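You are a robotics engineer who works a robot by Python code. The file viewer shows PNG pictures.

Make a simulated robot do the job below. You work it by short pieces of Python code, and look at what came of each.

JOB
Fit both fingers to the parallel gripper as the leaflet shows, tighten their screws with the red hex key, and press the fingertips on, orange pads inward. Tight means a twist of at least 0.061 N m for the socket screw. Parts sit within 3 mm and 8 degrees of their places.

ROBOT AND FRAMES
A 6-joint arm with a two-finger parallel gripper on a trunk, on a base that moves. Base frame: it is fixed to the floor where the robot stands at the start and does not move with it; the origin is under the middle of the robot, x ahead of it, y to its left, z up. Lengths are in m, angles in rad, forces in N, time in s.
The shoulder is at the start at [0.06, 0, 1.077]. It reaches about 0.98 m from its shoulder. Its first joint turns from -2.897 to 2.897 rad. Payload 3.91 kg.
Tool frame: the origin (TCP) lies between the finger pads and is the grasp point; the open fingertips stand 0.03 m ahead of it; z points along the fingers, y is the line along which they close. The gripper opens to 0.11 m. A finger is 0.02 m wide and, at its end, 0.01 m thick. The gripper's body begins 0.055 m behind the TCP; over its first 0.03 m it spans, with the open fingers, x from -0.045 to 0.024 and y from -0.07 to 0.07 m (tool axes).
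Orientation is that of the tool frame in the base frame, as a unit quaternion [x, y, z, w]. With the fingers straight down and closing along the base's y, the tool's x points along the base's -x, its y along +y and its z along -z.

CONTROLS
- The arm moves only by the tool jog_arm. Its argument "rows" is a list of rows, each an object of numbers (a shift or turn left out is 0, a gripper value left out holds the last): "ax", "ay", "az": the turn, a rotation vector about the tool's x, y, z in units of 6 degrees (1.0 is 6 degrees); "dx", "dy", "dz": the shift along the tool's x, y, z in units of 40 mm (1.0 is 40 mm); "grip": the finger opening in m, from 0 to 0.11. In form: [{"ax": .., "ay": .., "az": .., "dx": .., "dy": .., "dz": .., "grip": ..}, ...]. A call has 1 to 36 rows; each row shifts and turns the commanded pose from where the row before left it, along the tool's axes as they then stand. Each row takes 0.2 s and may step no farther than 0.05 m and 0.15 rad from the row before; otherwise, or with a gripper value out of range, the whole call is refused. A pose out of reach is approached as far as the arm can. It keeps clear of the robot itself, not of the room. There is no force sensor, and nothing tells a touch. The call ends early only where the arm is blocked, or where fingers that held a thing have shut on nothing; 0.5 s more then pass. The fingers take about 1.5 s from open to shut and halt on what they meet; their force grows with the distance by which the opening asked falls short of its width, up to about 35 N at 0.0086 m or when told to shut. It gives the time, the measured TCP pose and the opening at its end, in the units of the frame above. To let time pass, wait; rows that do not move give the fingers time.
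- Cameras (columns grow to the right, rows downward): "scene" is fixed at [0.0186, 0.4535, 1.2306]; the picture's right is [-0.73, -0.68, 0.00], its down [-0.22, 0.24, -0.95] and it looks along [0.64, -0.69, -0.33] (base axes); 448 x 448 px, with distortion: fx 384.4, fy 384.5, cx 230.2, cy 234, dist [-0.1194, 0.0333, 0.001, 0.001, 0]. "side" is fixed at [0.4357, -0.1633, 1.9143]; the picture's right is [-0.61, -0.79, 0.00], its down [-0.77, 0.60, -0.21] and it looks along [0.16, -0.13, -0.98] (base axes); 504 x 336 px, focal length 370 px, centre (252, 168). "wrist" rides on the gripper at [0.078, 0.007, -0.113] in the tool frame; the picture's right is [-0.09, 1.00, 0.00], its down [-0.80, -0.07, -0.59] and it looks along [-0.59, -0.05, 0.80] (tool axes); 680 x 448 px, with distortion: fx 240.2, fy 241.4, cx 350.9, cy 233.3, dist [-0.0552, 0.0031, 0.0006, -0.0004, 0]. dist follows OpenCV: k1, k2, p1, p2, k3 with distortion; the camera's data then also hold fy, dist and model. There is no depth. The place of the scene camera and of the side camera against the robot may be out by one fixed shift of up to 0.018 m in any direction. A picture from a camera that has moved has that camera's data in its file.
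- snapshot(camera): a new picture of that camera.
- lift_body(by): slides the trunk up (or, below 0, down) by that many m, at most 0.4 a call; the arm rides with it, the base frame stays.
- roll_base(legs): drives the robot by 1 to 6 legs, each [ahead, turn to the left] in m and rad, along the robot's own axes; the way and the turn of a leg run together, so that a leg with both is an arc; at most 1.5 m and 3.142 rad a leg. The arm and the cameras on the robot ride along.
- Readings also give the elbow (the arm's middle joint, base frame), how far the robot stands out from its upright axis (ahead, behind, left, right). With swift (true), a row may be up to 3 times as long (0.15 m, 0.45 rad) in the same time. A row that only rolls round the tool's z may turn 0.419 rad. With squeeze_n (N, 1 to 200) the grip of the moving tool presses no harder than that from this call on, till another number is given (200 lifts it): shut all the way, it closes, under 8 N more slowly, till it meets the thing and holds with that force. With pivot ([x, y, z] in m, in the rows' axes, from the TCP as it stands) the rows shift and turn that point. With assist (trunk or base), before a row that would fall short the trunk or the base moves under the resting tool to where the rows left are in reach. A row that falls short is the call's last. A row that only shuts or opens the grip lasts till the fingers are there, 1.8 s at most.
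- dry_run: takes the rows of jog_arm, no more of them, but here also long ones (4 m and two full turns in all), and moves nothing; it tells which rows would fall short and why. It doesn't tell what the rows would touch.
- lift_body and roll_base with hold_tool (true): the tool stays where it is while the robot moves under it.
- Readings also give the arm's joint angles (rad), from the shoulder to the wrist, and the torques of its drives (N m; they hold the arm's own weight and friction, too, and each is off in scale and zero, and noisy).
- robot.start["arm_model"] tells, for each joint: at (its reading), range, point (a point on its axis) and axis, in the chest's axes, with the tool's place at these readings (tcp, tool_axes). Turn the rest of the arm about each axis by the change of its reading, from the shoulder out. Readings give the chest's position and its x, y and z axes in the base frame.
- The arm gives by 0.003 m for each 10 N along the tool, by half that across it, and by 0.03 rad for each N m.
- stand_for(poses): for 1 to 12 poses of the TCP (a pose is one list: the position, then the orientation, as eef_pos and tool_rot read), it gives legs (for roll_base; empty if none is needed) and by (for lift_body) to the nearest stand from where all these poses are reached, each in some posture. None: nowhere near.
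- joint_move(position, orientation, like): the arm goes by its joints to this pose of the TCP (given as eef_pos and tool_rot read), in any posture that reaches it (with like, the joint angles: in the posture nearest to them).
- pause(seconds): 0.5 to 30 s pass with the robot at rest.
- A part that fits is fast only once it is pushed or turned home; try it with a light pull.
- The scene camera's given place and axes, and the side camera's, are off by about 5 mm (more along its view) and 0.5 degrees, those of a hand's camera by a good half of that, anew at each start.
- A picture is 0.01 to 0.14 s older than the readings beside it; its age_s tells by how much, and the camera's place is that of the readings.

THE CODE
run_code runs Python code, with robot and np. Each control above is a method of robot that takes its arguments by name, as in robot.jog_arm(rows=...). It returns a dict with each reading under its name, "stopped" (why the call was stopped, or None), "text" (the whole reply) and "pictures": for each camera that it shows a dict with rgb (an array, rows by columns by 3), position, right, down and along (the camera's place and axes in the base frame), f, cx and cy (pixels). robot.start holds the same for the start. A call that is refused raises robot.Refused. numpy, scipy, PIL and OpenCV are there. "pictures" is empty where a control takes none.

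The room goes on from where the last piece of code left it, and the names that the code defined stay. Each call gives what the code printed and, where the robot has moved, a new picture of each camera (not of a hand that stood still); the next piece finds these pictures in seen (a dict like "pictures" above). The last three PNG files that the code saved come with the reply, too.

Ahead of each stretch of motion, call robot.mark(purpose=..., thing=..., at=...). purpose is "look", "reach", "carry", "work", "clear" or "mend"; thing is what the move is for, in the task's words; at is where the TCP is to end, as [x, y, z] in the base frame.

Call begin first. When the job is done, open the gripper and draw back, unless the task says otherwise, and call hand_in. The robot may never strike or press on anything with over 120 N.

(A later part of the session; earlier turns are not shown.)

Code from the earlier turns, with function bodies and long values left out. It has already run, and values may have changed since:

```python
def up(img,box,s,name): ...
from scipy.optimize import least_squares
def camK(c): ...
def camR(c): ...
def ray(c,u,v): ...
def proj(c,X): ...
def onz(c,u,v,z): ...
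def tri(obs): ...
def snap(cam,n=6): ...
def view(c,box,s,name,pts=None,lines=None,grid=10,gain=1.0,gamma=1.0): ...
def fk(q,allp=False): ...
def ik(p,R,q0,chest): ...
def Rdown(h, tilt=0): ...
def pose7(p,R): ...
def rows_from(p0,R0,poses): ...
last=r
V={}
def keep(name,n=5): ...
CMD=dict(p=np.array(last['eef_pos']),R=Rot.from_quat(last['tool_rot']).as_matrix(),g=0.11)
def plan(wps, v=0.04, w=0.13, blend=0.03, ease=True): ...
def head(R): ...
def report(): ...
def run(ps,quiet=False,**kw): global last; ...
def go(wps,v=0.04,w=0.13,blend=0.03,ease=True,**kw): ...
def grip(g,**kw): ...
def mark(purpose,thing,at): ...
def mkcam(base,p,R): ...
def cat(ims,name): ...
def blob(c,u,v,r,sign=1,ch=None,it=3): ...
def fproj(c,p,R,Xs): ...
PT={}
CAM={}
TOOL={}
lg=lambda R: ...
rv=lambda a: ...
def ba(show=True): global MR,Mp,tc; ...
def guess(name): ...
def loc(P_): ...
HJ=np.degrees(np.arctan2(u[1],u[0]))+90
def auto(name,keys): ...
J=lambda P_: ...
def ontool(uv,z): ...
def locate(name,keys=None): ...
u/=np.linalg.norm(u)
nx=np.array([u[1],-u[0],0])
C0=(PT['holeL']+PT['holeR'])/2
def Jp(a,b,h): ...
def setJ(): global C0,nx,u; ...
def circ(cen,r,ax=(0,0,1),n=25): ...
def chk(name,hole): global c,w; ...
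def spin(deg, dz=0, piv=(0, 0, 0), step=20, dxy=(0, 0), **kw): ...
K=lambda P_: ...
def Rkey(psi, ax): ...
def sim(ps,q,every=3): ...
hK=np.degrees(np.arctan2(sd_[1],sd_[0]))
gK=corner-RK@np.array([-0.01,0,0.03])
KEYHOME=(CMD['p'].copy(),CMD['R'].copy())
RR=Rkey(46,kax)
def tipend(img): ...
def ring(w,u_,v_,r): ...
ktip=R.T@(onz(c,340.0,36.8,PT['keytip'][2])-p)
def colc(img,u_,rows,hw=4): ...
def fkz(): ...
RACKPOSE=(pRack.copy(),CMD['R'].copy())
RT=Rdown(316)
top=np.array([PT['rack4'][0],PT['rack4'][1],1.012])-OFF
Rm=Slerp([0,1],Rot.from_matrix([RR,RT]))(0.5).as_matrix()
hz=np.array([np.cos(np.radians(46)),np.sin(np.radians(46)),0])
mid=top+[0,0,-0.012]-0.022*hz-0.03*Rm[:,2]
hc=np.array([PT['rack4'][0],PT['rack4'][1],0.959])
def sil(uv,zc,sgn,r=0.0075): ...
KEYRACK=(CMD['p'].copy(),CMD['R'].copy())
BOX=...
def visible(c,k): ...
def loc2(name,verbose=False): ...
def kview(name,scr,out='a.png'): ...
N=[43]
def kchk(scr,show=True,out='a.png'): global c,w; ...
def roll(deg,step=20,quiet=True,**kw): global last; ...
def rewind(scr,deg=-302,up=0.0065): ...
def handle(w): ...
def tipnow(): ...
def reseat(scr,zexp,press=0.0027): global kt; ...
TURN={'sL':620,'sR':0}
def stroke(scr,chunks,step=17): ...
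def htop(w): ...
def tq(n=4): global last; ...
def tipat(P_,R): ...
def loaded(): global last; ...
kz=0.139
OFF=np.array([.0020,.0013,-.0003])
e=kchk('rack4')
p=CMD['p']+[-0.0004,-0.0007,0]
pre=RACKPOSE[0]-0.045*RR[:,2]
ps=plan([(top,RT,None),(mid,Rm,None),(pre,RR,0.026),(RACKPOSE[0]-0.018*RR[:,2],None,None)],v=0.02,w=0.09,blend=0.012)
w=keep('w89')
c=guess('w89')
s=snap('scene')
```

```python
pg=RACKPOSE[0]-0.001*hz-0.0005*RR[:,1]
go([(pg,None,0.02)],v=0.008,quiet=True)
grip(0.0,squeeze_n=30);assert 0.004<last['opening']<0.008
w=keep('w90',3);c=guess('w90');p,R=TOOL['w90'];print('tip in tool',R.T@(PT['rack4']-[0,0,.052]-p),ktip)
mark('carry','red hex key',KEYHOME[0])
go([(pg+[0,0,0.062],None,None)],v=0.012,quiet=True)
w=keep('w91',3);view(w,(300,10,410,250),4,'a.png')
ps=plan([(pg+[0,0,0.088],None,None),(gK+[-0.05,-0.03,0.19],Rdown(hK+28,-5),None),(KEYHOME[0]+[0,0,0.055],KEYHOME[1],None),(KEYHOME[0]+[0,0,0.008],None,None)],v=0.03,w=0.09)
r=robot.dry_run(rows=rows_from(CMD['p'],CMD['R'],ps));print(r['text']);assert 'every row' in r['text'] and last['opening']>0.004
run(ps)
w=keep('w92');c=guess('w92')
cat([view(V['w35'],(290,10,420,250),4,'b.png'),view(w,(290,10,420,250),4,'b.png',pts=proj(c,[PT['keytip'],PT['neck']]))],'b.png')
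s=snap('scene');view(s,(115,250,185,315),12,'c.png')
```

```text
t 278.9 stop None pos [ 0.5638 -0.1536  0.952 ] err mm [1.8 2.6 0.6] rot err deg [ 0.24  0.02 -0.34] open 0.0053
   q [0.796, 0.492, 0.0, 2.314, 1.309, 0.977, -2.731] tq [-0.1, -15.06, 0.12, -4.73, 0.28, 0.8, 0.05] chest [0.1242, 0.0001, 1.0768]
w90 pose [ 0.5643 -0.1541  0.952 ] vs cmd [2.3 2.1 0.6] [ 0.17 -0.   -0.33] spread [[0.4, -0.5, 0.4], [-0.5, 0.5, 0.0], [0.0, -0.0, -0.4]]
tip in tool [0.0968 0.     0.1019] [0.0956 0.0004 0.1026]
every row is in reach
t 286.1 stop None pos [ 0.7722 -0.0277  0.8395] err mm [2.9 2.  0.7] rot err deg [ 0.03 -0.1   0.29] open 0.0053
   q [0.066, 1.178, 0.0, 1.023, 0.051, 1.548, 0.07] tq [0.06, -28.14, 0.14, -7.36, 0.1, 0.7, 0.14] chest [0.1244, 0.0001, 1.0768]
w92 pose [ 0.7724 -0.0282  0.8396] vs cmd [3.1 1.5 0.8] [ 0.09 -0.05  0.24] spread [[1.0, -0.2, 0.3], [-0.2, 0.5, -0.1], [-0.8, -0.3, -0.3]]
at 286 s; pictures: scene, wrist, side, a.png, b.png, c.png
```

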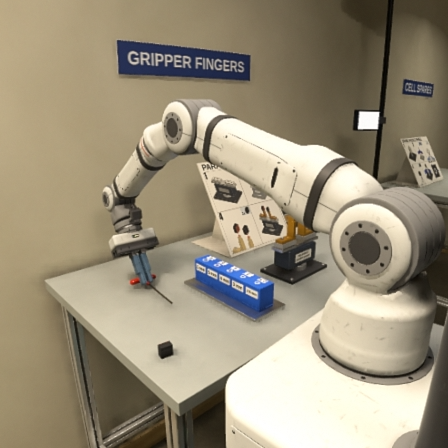

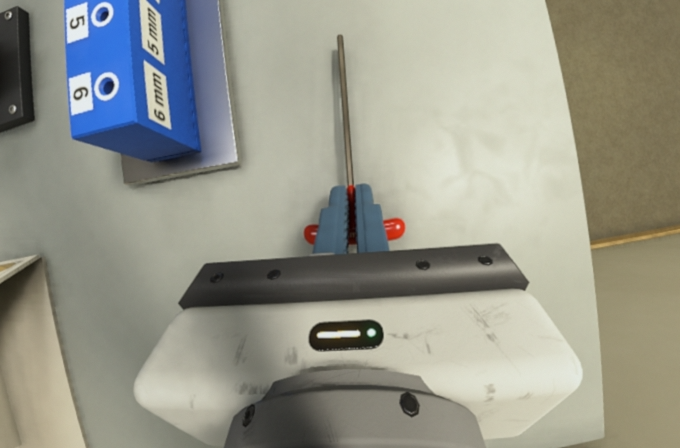

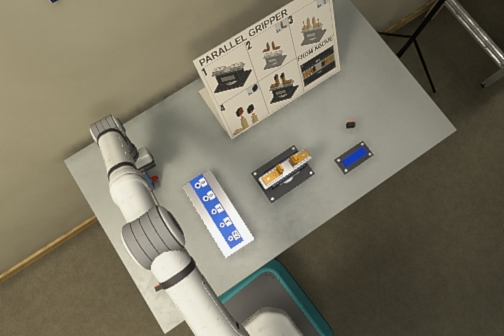

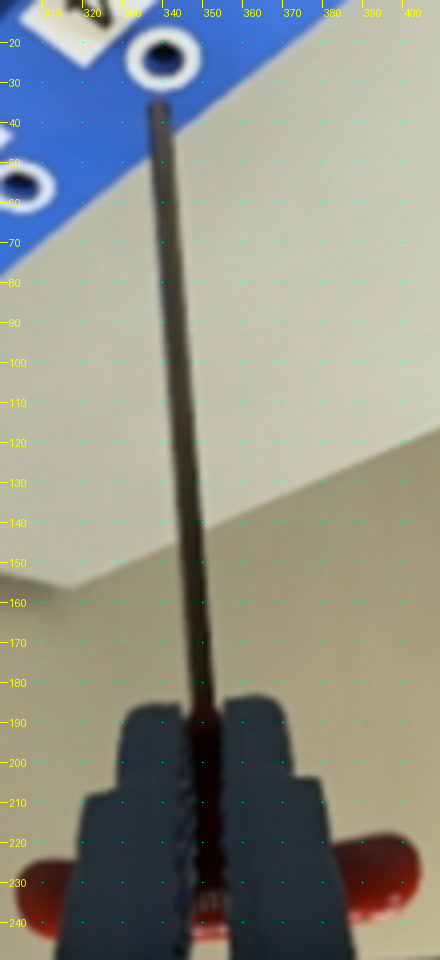

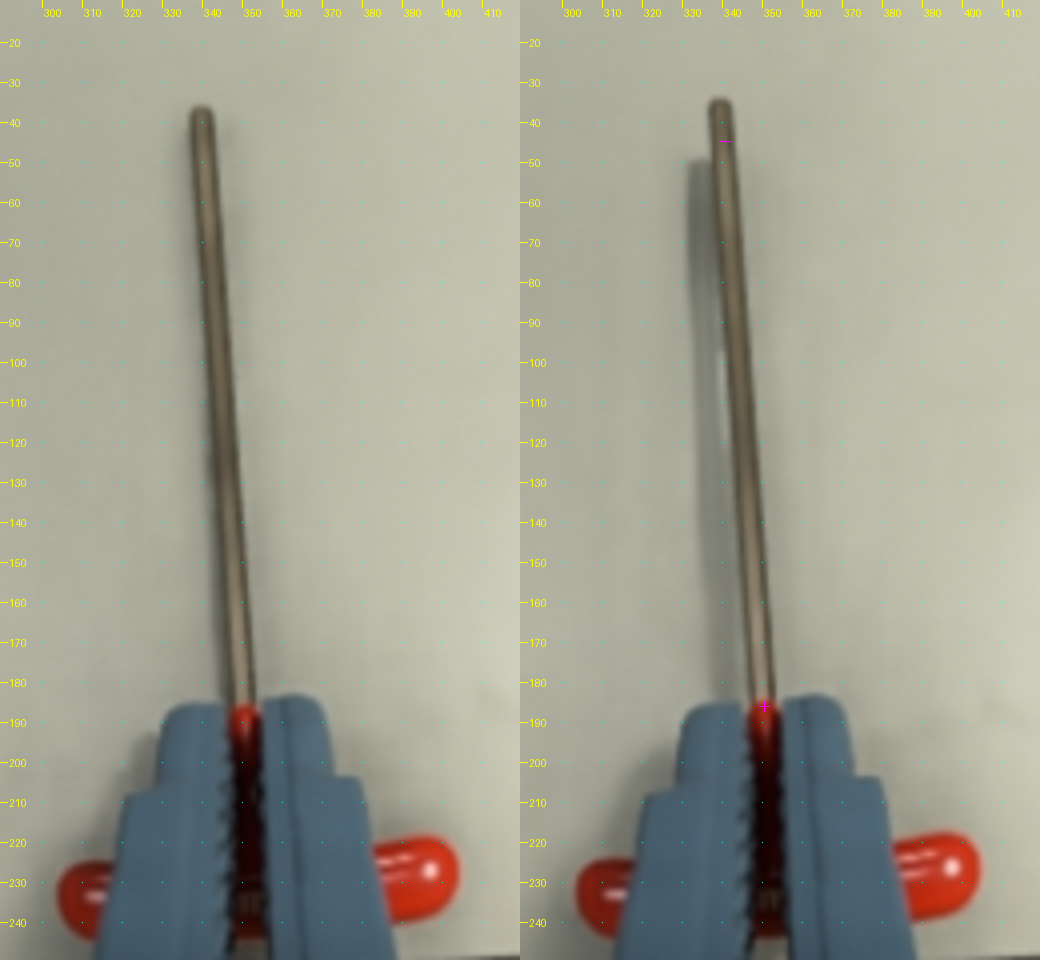

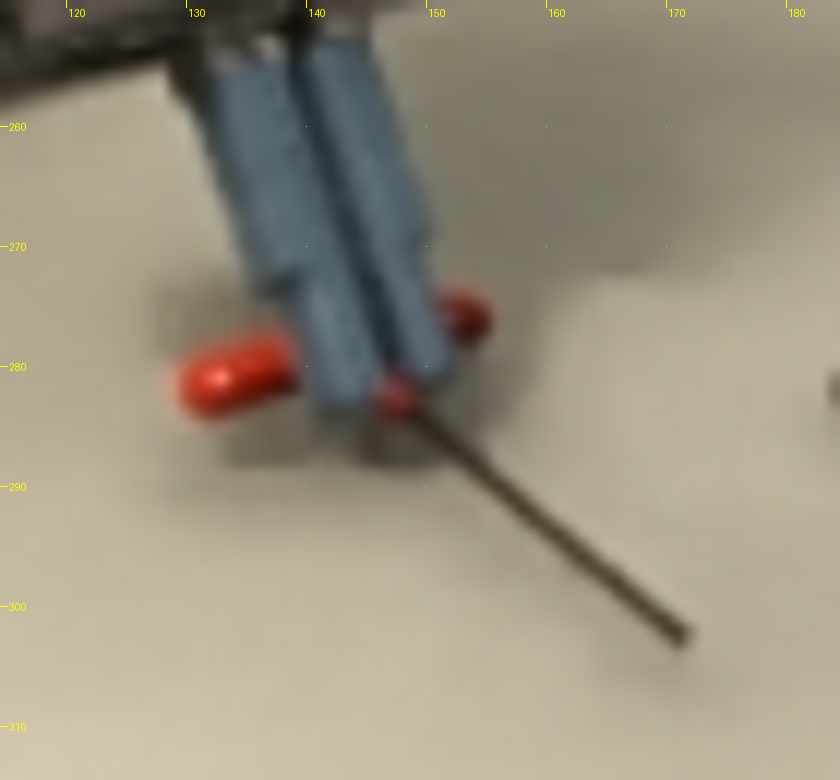

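```python
go([(KEYHOME[0]+[0,0,-0.0003],None,None)],v=0.003)
mark('clear','red hex key',KEYHOME[0]+[0,0,.05])
grip(0.022)
ZT=0.8002
def boxpts(x,W,T,H):
    a=np.array([np.cos(x[2]),np.sin(x[2]),0]);b=np.array([-a[1],a[0],0])
    return lambda i,j,k:np.array([x[0],x[1],ZT])+a*i*T/2+b*j*W/2+np.array([0,0,k*H])
o1=[('w33',(1,1,1),(57,231.5)),('w33',(1,-1,1),(71,232.7)),('w33',(-1,-1,1),(75.5,239.5)),('w33',(-1,1,1),(62,238.3)),('w33',(-1,-1,0),(88.3,230)),('w33',(1,-1,0),(83,223)),
('sc',(1,1,1),(157.2,344.3)),('sc',(1,-1,1),(168.8,340.5)),('sc',(-1,1,0),(161.8,358.3)),('sc',(-1,-1,0),(172.8,354))]
o2=[('w2',(-1,-1,1),(91,136)),('w2',(1,-1,1),(91,144.5)),('w2',(1,1,1),(110,152.7)),('w2',(-1,1,1),(110,143.5)),('w2',(-1,-1,0),(105,131)),('w2',(-1,1,0),(122.5,139.5)),('w2',(1,1,0),(122.5,148))]
def f(x):
    r=[]
    for xx,o in((x[:3],o1),(x[3:6],o2)):
        B=boxpts(xx,*x[6:]);r+=[proj(CAM[k],B(*ijk))[0]-uv for k,ijk,uv in o]
    return np.concatenate(r)
s_=least_squares(f,[.507,.113,-.2,.545,-.628,-.6,.025,.013,.022]);print(s_.x,np.degrees(s_.x[[2,5]]),np.round(s_.fun,1));XT=s_.x
def boxl(c,B):
    E=[[(-1,-1,k),(1,-1,k),(1,1,k),(-1,1,k),(-1,-1,k)] for k in(0,1)]+[[(i,j,0),(i,j,1)] for i in(-1,1) for j in(-1,1)]
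    return [proj(c,[B(*v) for v in e]) for e in E]
B2=boxpts(XT[3:6],*XT[6:])
cat([view(V['w23'],(520,105,585,160),10,'a.png',lines=boxl(CAM['w23'],B2),gamma=.6),view(V['w22'],(140,155,200,205),10,'a.png',lines=boxl(CAM['w22'],B2),gamma=.6)],'a.png')
cat([view(V['w46'],(120,140,270,240),5,'b.png',grid=0),view(V['w76'],(90,30,160,110),7,'b.png',grid=0)],'b.png')
```

```text
t 287.6 stop None pos [ 0.7714 -0.0278  0.8293] err mm [ 2.1  1.9 -1.2] rot err deg [ 0.03 -0.1   0.29] open 0.0053
   q [0.066, 1.192, 0.0, 1.019, 0.051, 1.538, 0.07] tq [0.0, -28.49, 0.23, -7.45, 0.12, 0.63, 0.08] chest [0.1244, 0.0001, 1.0768]
t 288.4 stop None pos [ 0.7732 -0.0274  0.8305] err mm [3.9 2.3 0. ] rot err deg [ 0.07 -0.1   0.04] open 0.0223
   q [0.066, 1.192, 0.0, 1.016, 0.052, 1.539, 0.073] tq [0.02, -27.39, 0.07, -8.04, 0.09, 0.8, 0.03] chest [0.1245, 0.0001, 1.0768]
[ 0.5075  0.1129 -0.1915  0.5455 -0.6316 -0.5624  0.0231  0.0127  0.0221] [-10.9706 -32.2222] [-0.2  0.1 -0.2 -0.5  0.5 -0.2  0.2  0.4  0.1  0.4  0.7  0.4 -0.2 -0.  -0.4 -0.4 -0.8 -0.3 -0.4 -0.4  0.1 -0.2  0.5  0.2 -0.2  0.2 -0.2  0.8 -0.1
  0.   0.  -0.4 -0.2 -0.6]
at 288 s; pictures: scene, wrist, side, a.png, b.png
```

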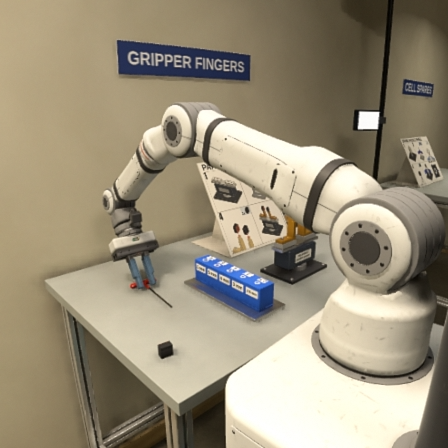

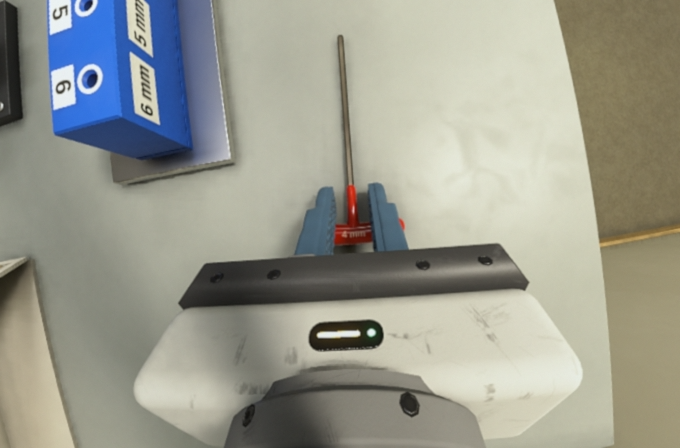

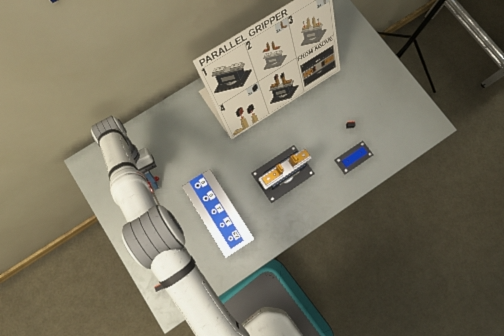

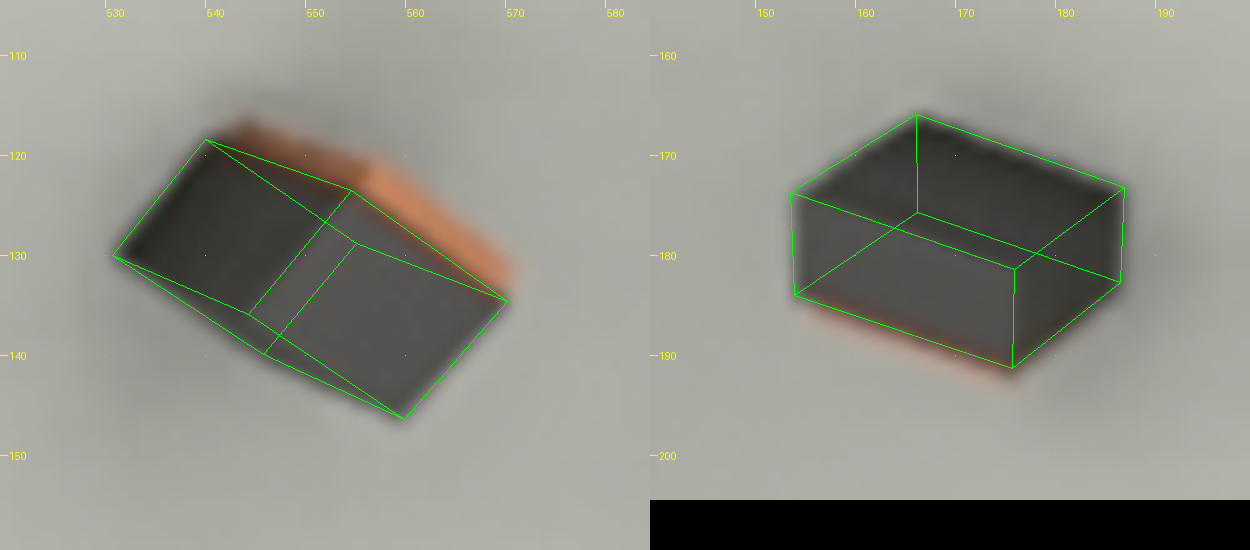

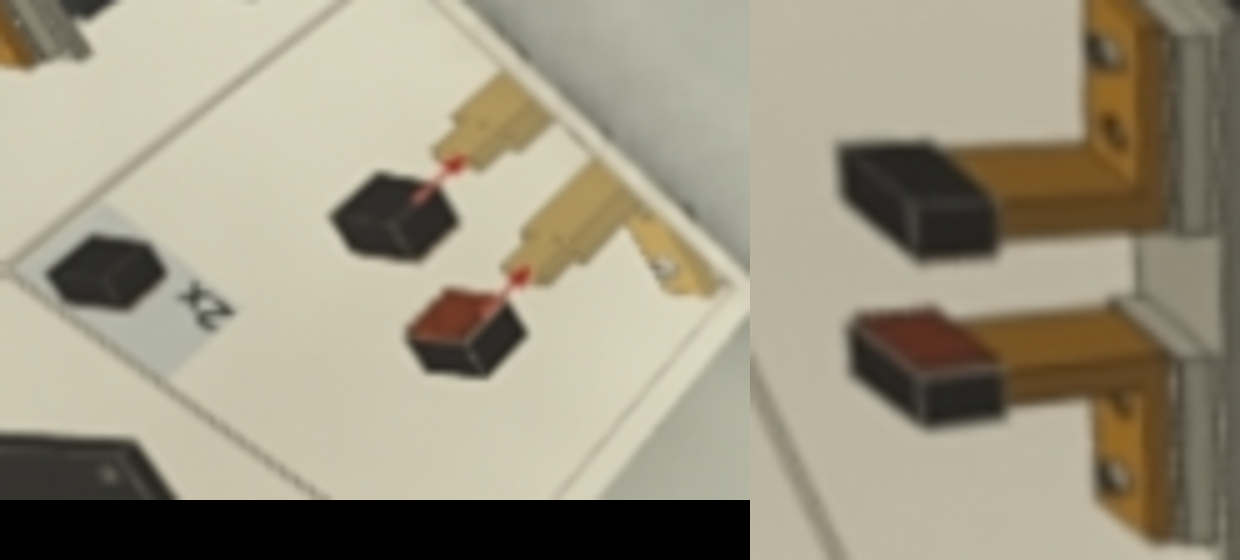

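```python
h1=np.degrees(XT[2])+180;g1=np.array([XT[0],XT[1],0.835]);OFF=np.array([.0018,.0013,-.0005])
go([(CMD['p']+[0,0,0.03],None,None)],v=0.015,quiet=True)
w=keep('w93',3)
mark('reach','fingertip',g1)
ps=plan([(CMD['p']+[-0.01,0.003,0.04],None,None),(g1-OFF+[0.02,-0.01,0.075],Rdown(h1),0.042),(g1-OFF+[0,0,0.05],None,None),(g1-OFF+[0,0,0.026],None,None)],v=0.03,w=0.1,blend=0.02)
r=robot.dry_run(rows=rows_from(CMD['p'],CMD['R'],ps));print(r['text']);assert 'every row' in r['text']
run(ps)
w=keep('w94');c=guess('w94');B1=boxpts(XT[:3],*XT[6:])
cat([view(w,(320,155,380,215),12,'a.png',gamma=.6),view(w,(320,155,380,215),12,'a.png',lines=boxl(c,B1),gamma=.6)],'a.png')
```

```text
every row is in reach
t 292.9 stop None pos [0.5082 0.1137 0.8618] err mm [2.5 2.1 0.3] rot err deg [ 0.    0.   -0.05] open 0.0412
   q [-0.339, 0.471, 0.0, 2.423, 0.005, 0.248, 0.527] tq [0.49, -14.94, -0.21, -3.58, 0.09, -0.09, 0.03] chest [0.1242, 0.0002, 1.0768]
w94 pose [0.5075 0.1141 0.8616] vs cmd [1.8 2.5 0.1] [ 0.04  0.07 -0.07] spread [[0.1, 0.6, 0.0], [0.7, -0.4, 0.2], [-0.8, -0.2, -0.2]]
at 293 s; pictures: scene, wrist, side, a.png
```

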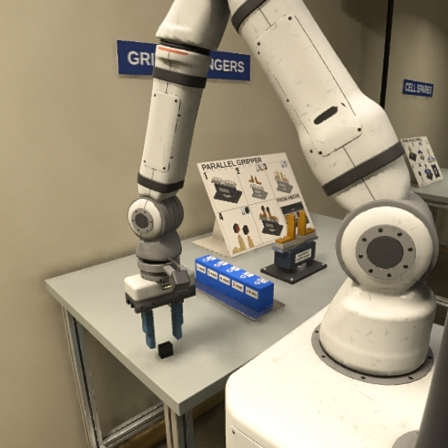

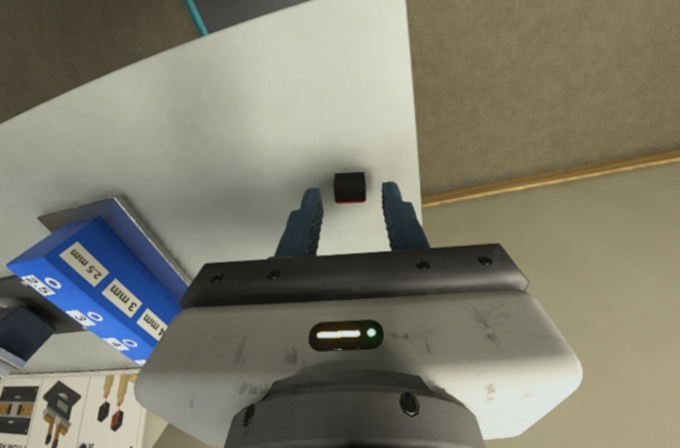

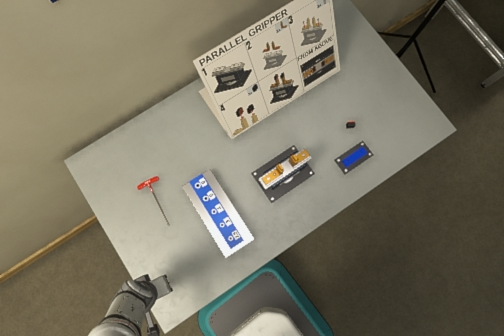

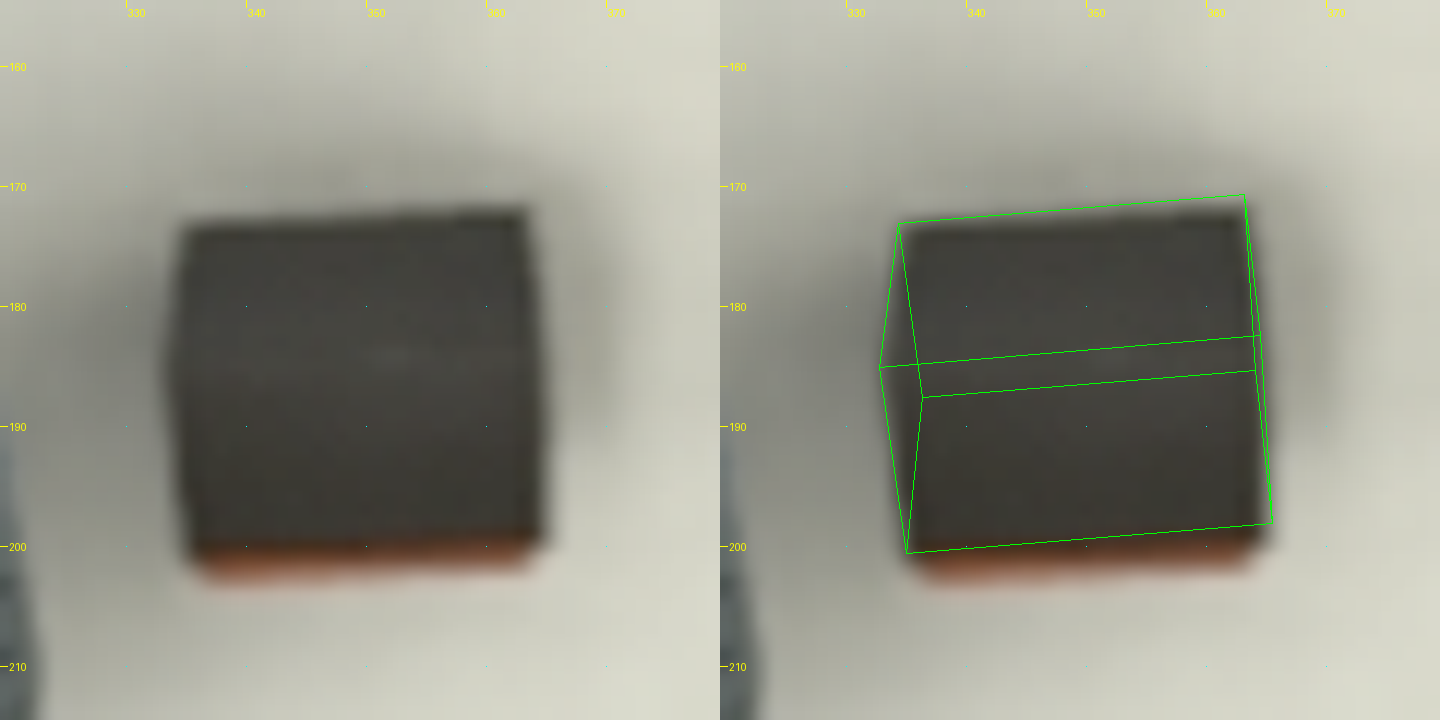

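```python
o1+=[('w94',(-1,-1,0),(334.7,172.7)),('w94',(-1,1,0),(363.4,171.2)),('w94',(1,-1,1),(334.9,201.2)),('w94',(1,1,1),(365.2,199.8))]*3
s_=least_squares(f,XT);XT=s_.x;print(XT,np.degrees(XT[[2,5]]))
h1=np.degrees(XT[2])+180;g1=np.array([XT[0],XT[1],0.835]);OFF=np.array([.0018,.0021,0.0])
go([(g1-OFF,Rdown(h1),0.035)],v=0.01,quiet=True)
grip(0.0,squeeze_n=200);assert 0.019<last['opening']<0.025
w=keep('w95');c=guess('w95');zb=TOOL['w95'][0][2]-ZT;print('bottom at tool z',zb)
RL=Rdown(HJ-90);tT=Jp(0,23,67)+[0,0,zb];OFF=np.array([.0018,.0013,-.0005])
mark('carry','fingertip',tT-[0,0,.016])
p=CMD['p'].copy()
ps=plan([(p+[0,0,0.09],None,None),((0.545,-0.26,1.04),Rdown(HJ-80),None),(tT-OFF+[0,0,0.035],RL,None),(tT-OFF+[0,0,0.012],None,None)],v=0.035)
r=robot.dry_run(rows=rows_from(CMD['p'],CMD['R'],ps));print(r['text']);assert 'every row' in r['text']
run(ps)
w=keep('w96');c=guess('w96')
def tenl(c,sg):
    B=lambda i,j,k:Jp(7.5*i,sg*23+3*j,51+16*k);S_=[proj(c,[Jp(10.5*i,sg*23+5*j,51) for i,j in[(-1,-1),(1,-1),(1,1),(-1,1),(-1,-1)]])]
    return boxl(c,B)+S_
cat([view(V['w95'],(320,150,380,230),8,'a.png',gamma=.6),view(w,(320,150,380,230),8,'a.png',gamma=.6),view(w,(320,150,380,230),8,'a.png',lines=tenl(c,1),gamma=.6)],'a.png')
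```

```text
[ 0.5078  0.1128 -0.2239  0.5455 -0.6315 -0.5671  0.023   0.0134  0.0223] [-12.827  -32.4912]
t 295.2 stop None pos [0.5078 0.1137 0.8355] err mm [1.8 3.  0.5] rot err deg [ 0.01  0.11 -0.14] open 0.023
   q [-0.333, 0.55, 0.0, 2.414, 0.009, 0.18, 0.552] tq [-0.2, -15.53, 0.28, -3.13, 0.02, -0.01, 0.05] chest [0.1243, 0.0001, 1.0768]
w95 pose [0.5079 0.1129 0.8351] vs cmd [1.8 2.2 0.1] [ 0.01  0.17 -0.19] spread [[-0.3, -0.3, -0.7], [-0.1, 0.8, 0.4], [0.3, -0.5, 0.3]]
bottom at tool z 0.034874372782012775
every row is in reach
t 299.6 stop None pos [ 0.5548 -0.3471  1.0105] err mm [ 1.5  1.4 -0.1] rot err deg [ 0.16 -0.17 -0.14] open 0.023
   q [0.754, 0.431, 0.0, 1.836, 0.003, 0.874, 0.878] tq [-0.02, -18.31, 0.1, -7.65, 0.15, 0.09, -0.01] chest [0.1242, 0.0001, 1.0768]
w96 pose [ 0.5558 -0.3479  1.0109] vs cmd [2.5 0.6 0.3] [ 0.17 -0.13 -0.19] spread [[0.9, -0.0, 0.4], [-1.0, 0.8, -0.4], [0.1, -0.8, 0.1]]
at 300 s; pictures: scene, wrist, side, a.png
```

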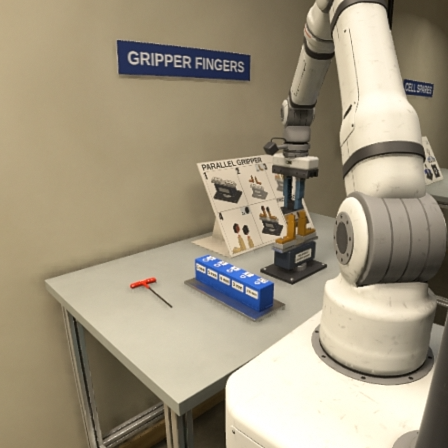

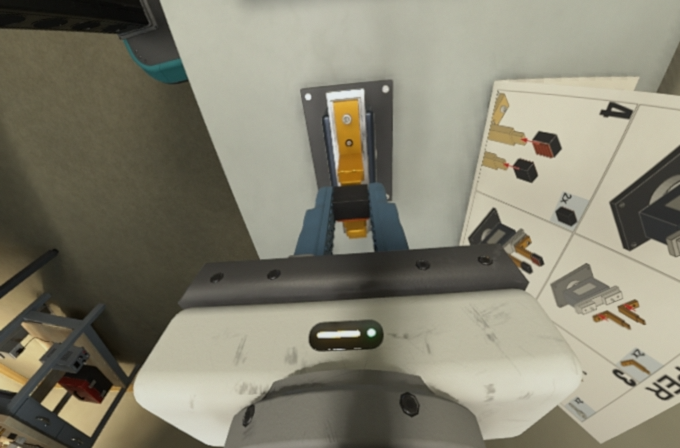

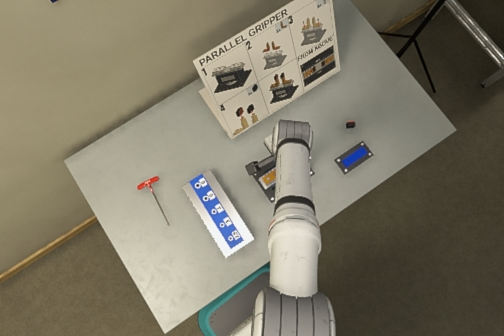

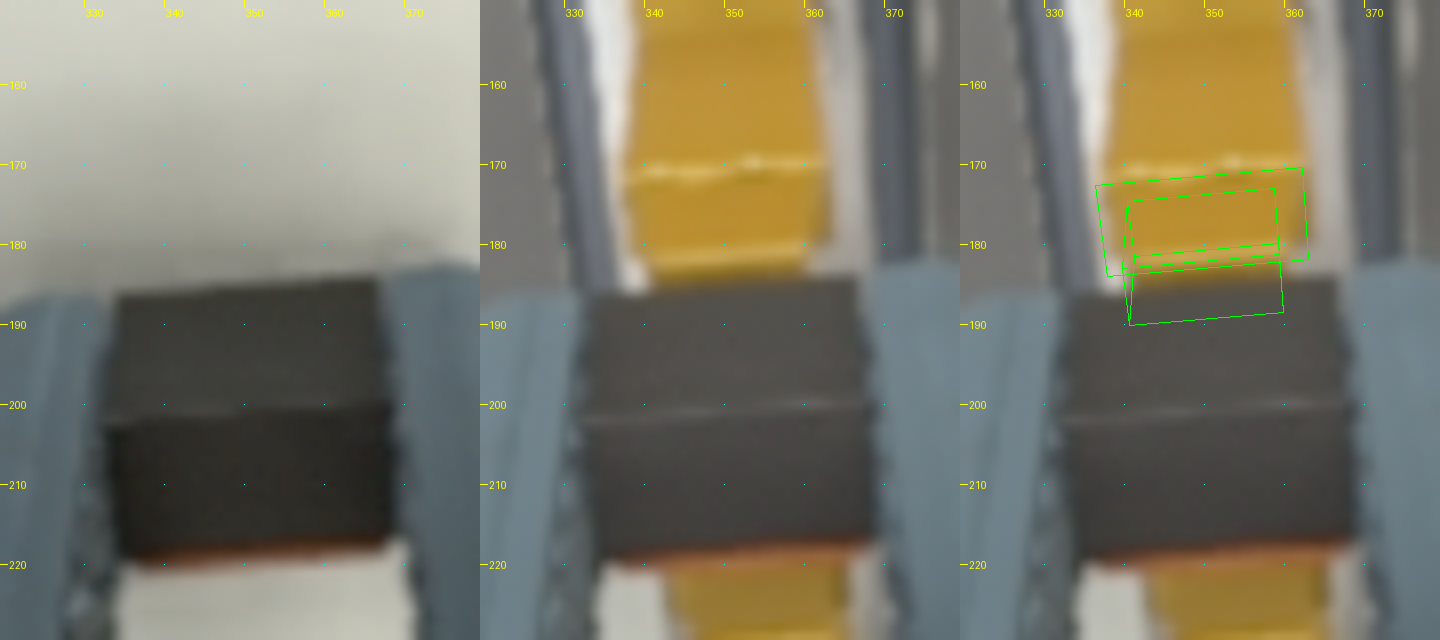

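```python
def visible(c,k):
    uv=proj(c,PT[k])[0]
    if not(8<uv[0]<672 and 8<uv[1]<238): return False
    if 296<uv[0]<408 and uv[1]>176: return False
    a=J(PT[k]);b=J(c['position']);Q=a+np.linspace(0.03,.6,150)[:,None]*(b-a);m=2 if k.startswith('pin') else 6
    for bx in BOX:
        if np.any((Q[:,0]>bx[0][0]-m)&(Q[:,0]<bx[0][1]+m)&(Q[:,1]>bx[1][0]-m)&(Q[:,1]<bx[1][1]+m)&(Q[:,2]>bx[2][0])&(Q[:,2]<bx[2][1])): return False
    return True
c=loc2('w96',True);p,R=TOOL['w96'];print(J(p),head(R),HJ-90)
for uv,z in[((333.8,186.4),zb),((366.6,184.1),zb),((333,202.3),zb-.0223),((368.5,199.8),zb-.0223),((334,219.5),zb-.0223),((369,217.3),zb-.0223)]: print(np.round(ontool(uv,z)*1e3,1))
for z in(66,67,68): print(z,[J(onz(c,*uv,C0[2]+z*1e-3)) for uv in[(340,182.4),(360.3,180.8)]])
for z in(50,51,52): print(z,[J(onz(c,*uv,C0[2]+z*1e-3)) for uv in[(336.5,171.7),(362.7,169.5)]])
print(tri([(CAM['w13'],277.7,232),(CAM['w33'],502.5,206.3)]),J(tri([(CAM['w13'],277.7,232),(CAM['w33'],502.5,206.3)])[0]))
cat([view(w,(325,160,380,245),10,'a.png',lines=tenl(c,1)+tenl(c,-1),gamma=.8),view(V['w85'],(365,105,460,170),9,'a.png',lines=tenl(CAM['w85'],1)+tenl(CAM['w85'],-1))],'a.png')
view(V['w22'],(390,190,530,255),10,'b.png',lines=tenl(CAM['w22'],1)+tenl(CAM['w22'],-1),gamma=.8)
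view(V['w23'],(175,205,305,270),10,'c.png',lines=tenl(CAM['w23'],1)+tenl(CAM['w23'],-1),gamma=.8)
```

```text
{'plate_FL': [0.29, -0.16], 'plate_BL': [0.0, -0.06], 'pinL_': [-0.19, 0.25]}
[  0.69  22.22 114.77] 86.4464395538383 86.65116704419552
[  7.1 -11.7  34.9]
[ 6.8 11.6 34.9]
[  6.8 -11.   12.6]
[ 6.5 11.5 12.6]
[ -6.2 -12.   12.6]
[-6.5 11.3 12.6]
66 [array([-7.33, 25.91, 66.  ]), array([ 8.22, 25.76, 66.  ])]
67 [array([-7.24, 26.35, 67.  ]), array([ 8.21, 26.21, 67.  ])]
68 [array([-7.16, 26.8 , 68.  ]), array([ 8.2 , 26.66, 68.  ])]
50 [array([-10.43,  28.31,  50.  ]), array([10.93, 28.19, 50.  ])]
51 [array([-10.33,  28.71,  51.  ]), array([10.91, 28.59, 51.  ])]
52 [array([-10.24,  29.11,  52.  ]), array([10.89, 28.98, 52.  ])]
(array([ 0.5601, -0.3967,  0.9613]), [array([-0.,  0.]), array([-0.1, -0. ])]) [  7.84 -26.07  65.09]
at 300 s; pictures: a.png, b.png, c.png
```

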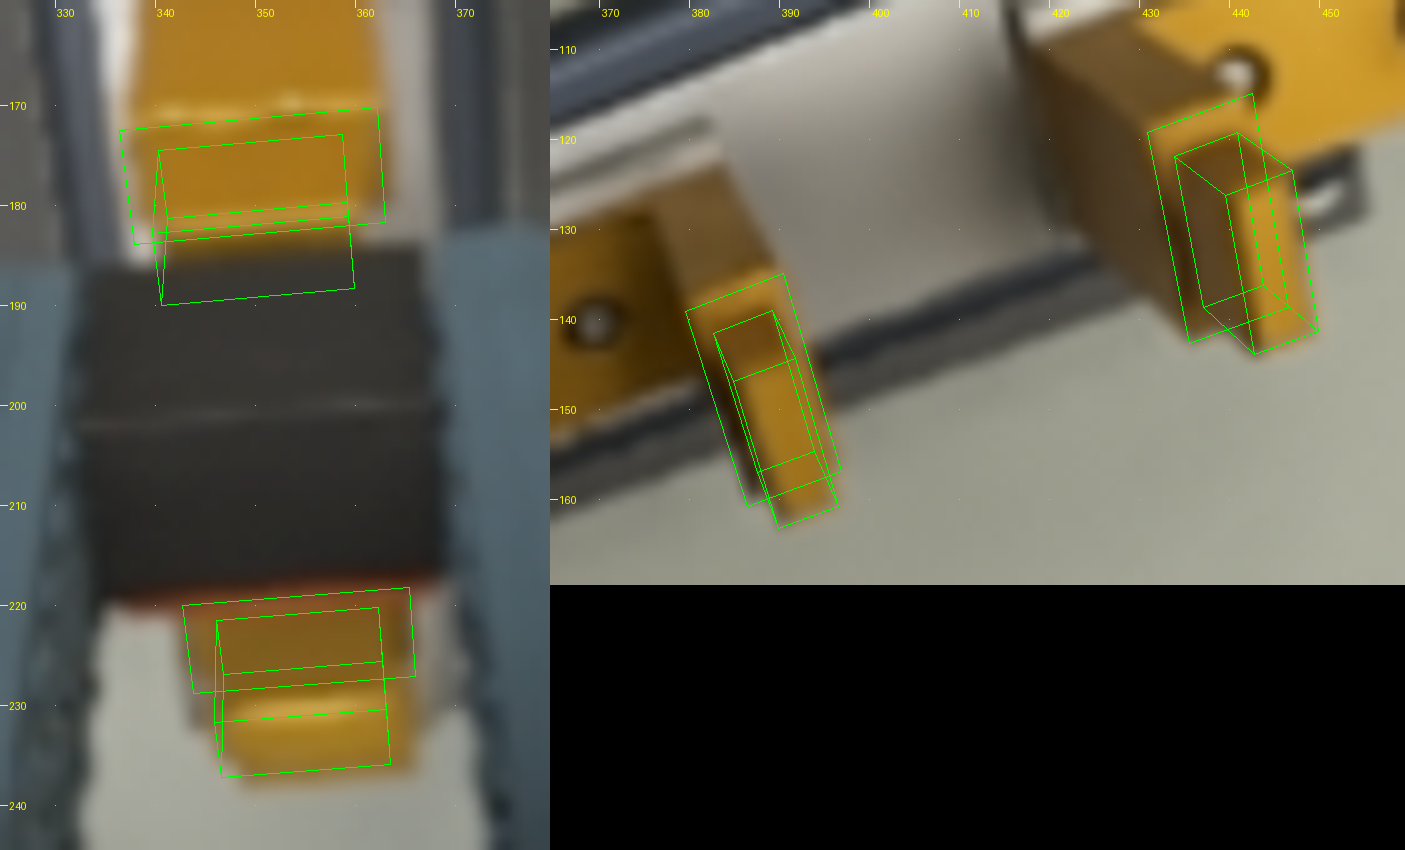

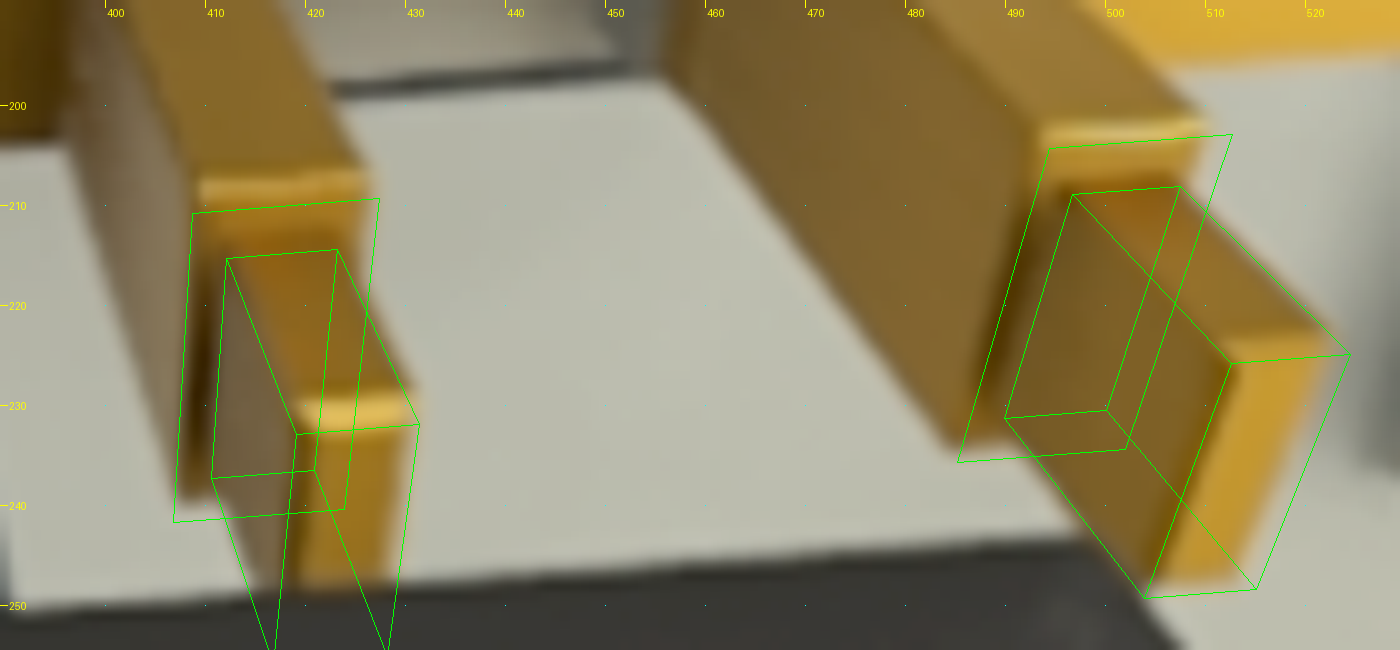

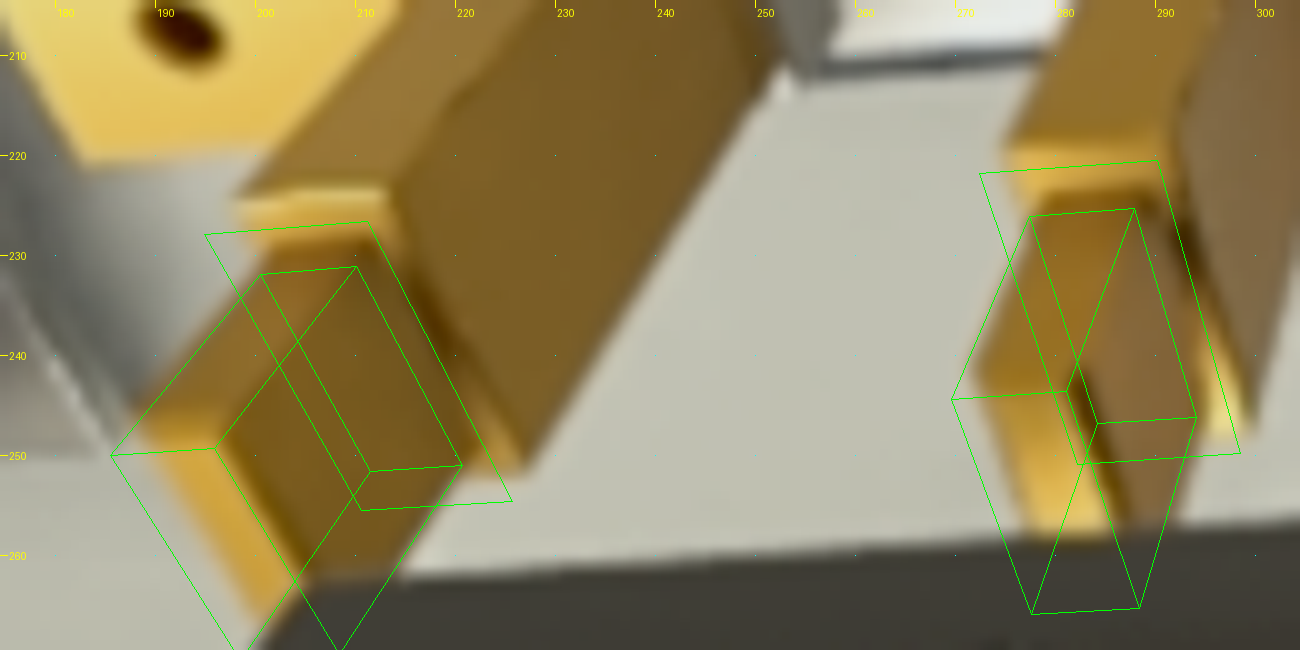

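```python
def tenl(c,sg):
    B=lambda i,j,k:Jp(7.5*i+.3,sg*22.8+3*j,49.2+16*k);S_=[proj(c,[Jp(10.5*i+.3,sg*22.8+5*j,49.2) for i,j in[(-1,-1),(1,-1),(1,1),(-1,1),(-1,-1)]])]
    return boxl(c,B)+S_
N[0]=97;qc=np.array([0.0003,0,zb])
def cchk(sg):
    global w,c
    name=f'w{N[0]}';N[0]+=1;w=keep(name);c=loc2(name);p,R=TOOL[name]
    print(name,'cap bottom',J(p+R@qc),'head',round(head(R),2),'vs cmd',np.round((p-CMD['p'])*1e3,1),'n',len(w['obs']),'open',last['opening'],'tq',last['joint torques'],last['stopped'])
    cat([view(w,(320,160,385,235),8,'a.png',gamma=.6),view(w,(320,160,385,235),8,'a.png',lines=tenl(c,sg),gamma=.6)],'a.png')
    return J(p+R@qc)
p=CMD['p']-0.0002*nx+0.0002*u
go([(p+[0,0,-0.0125],Rdown(HJ-89.85),None)],v=0.005,quiet=True)
j=cchk(1)
```

```text
w97 cap bottom [-0.12 23.84 67.6 ] head 86.53 vs cmd [1.8 1.5 0.6] n 3 open 0.023 tq [0.09, -18.42, 0.41, -7.69, 0.07, -0.03, 0.03] None
at 301 s; pictures: scene, wrist, side, a.png
```

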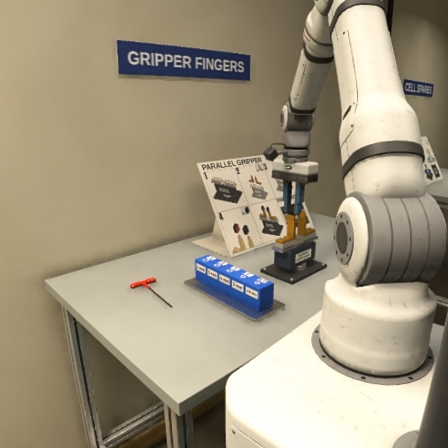

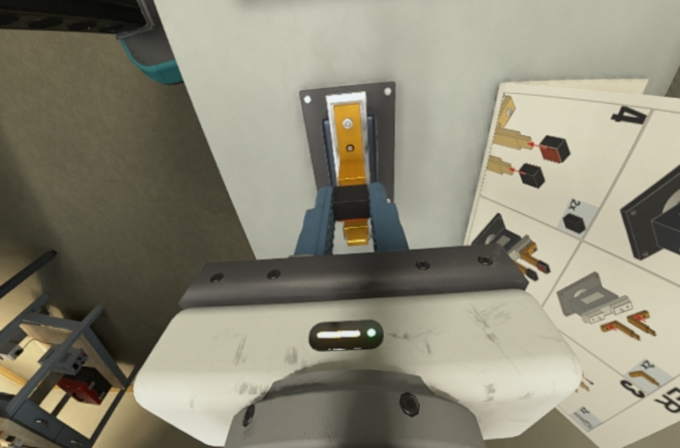

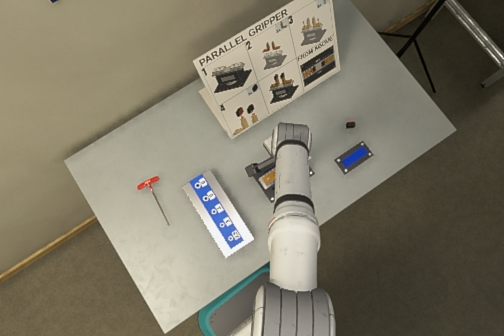

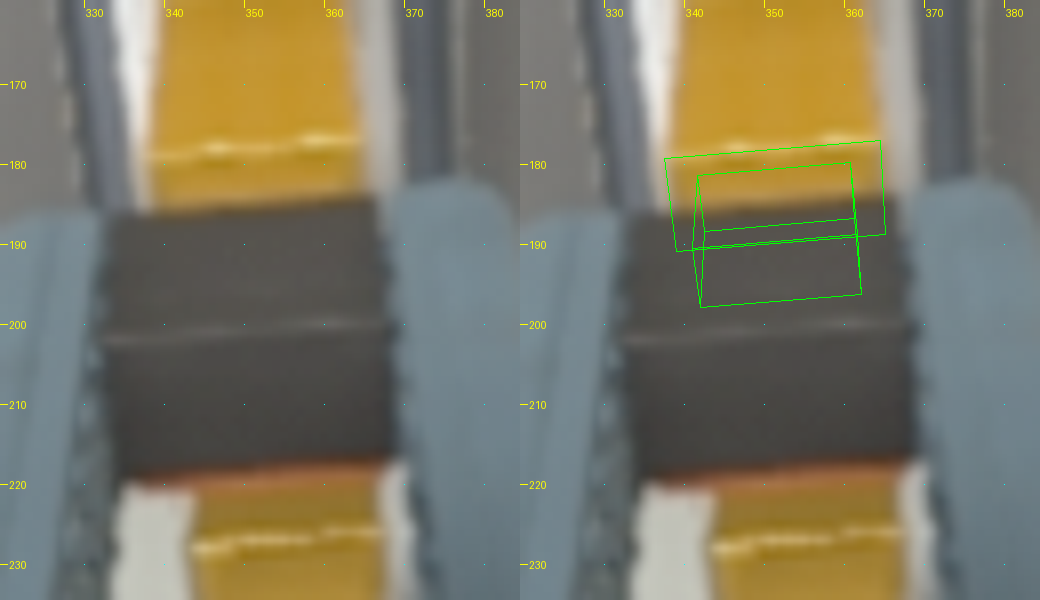

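```python
mark('work','fingertip',Jp(0,23,49)+[0,0,zb])
p=CMD['p']+0.0004*nx-0.0007*u
go([(p+[0,0,-0.001],None,None),(p+[0,0,-0.0065],None,None)],v=0.002,blend=0,quiet=True)
j=cchk(1)
```

```text
w98 cap bottom [ 0.4  23.1  61.34] head 86.52 vs cmd [1.9 1.5 0.8] n 3 open 0.023 tq [0.39, -17.25, 0.05, -7.51, 0.19, 0.09, -0.01] None
at 302 s; pictures: scene, wrist, side, a.png
```

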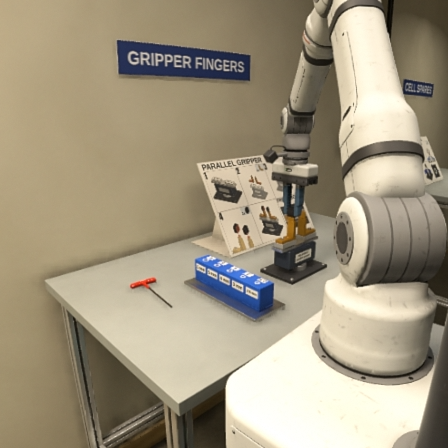

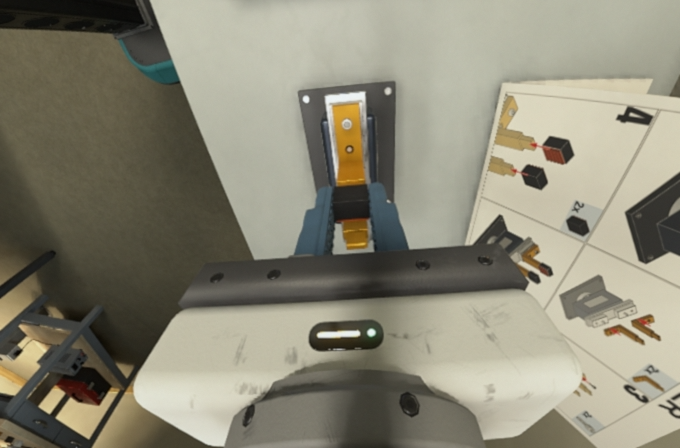

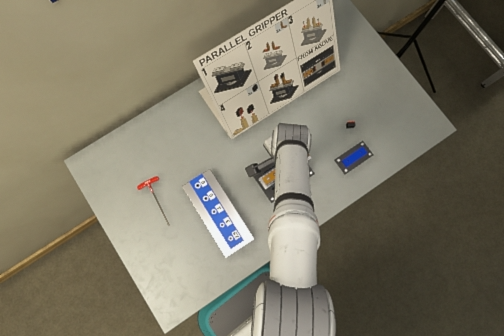

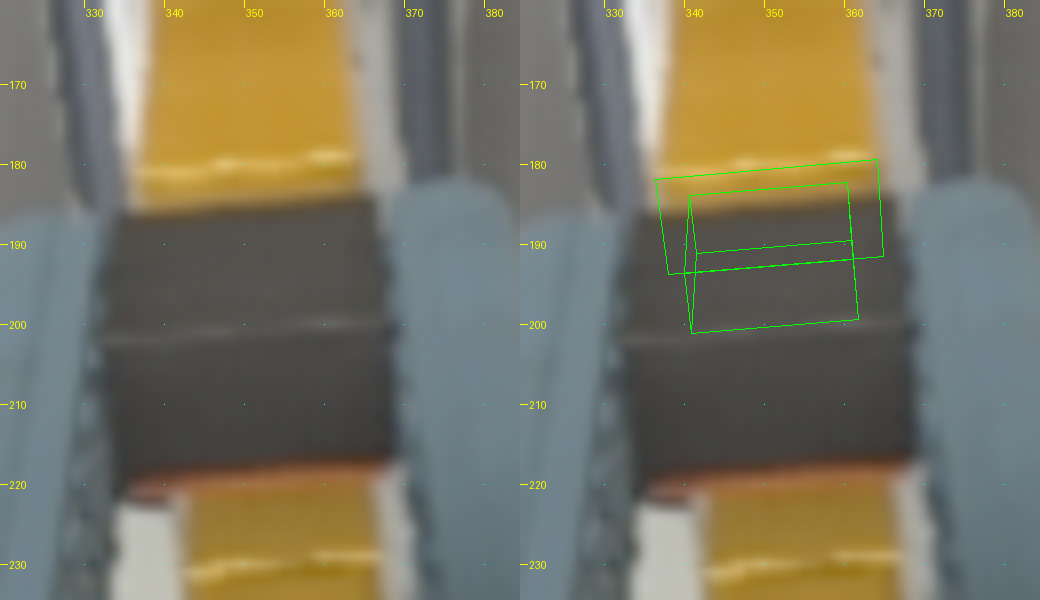

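```python
go([(CMD['p']+[0,0,-0.015],None,None)],v=0.003,quiet=True)
j=cchk(1)
```

```text
w99 cap bottom [ 0.59 23.05 49.43] head 86.55 vs cmd [2.1 1.4 3.9] n 3 open 0.023 tq [0.0, -12.57, 0.27, -4.84, -0.06, -0.23, 0.08] None
at 304 s; pictures: scene, wrist, side, a.png
```

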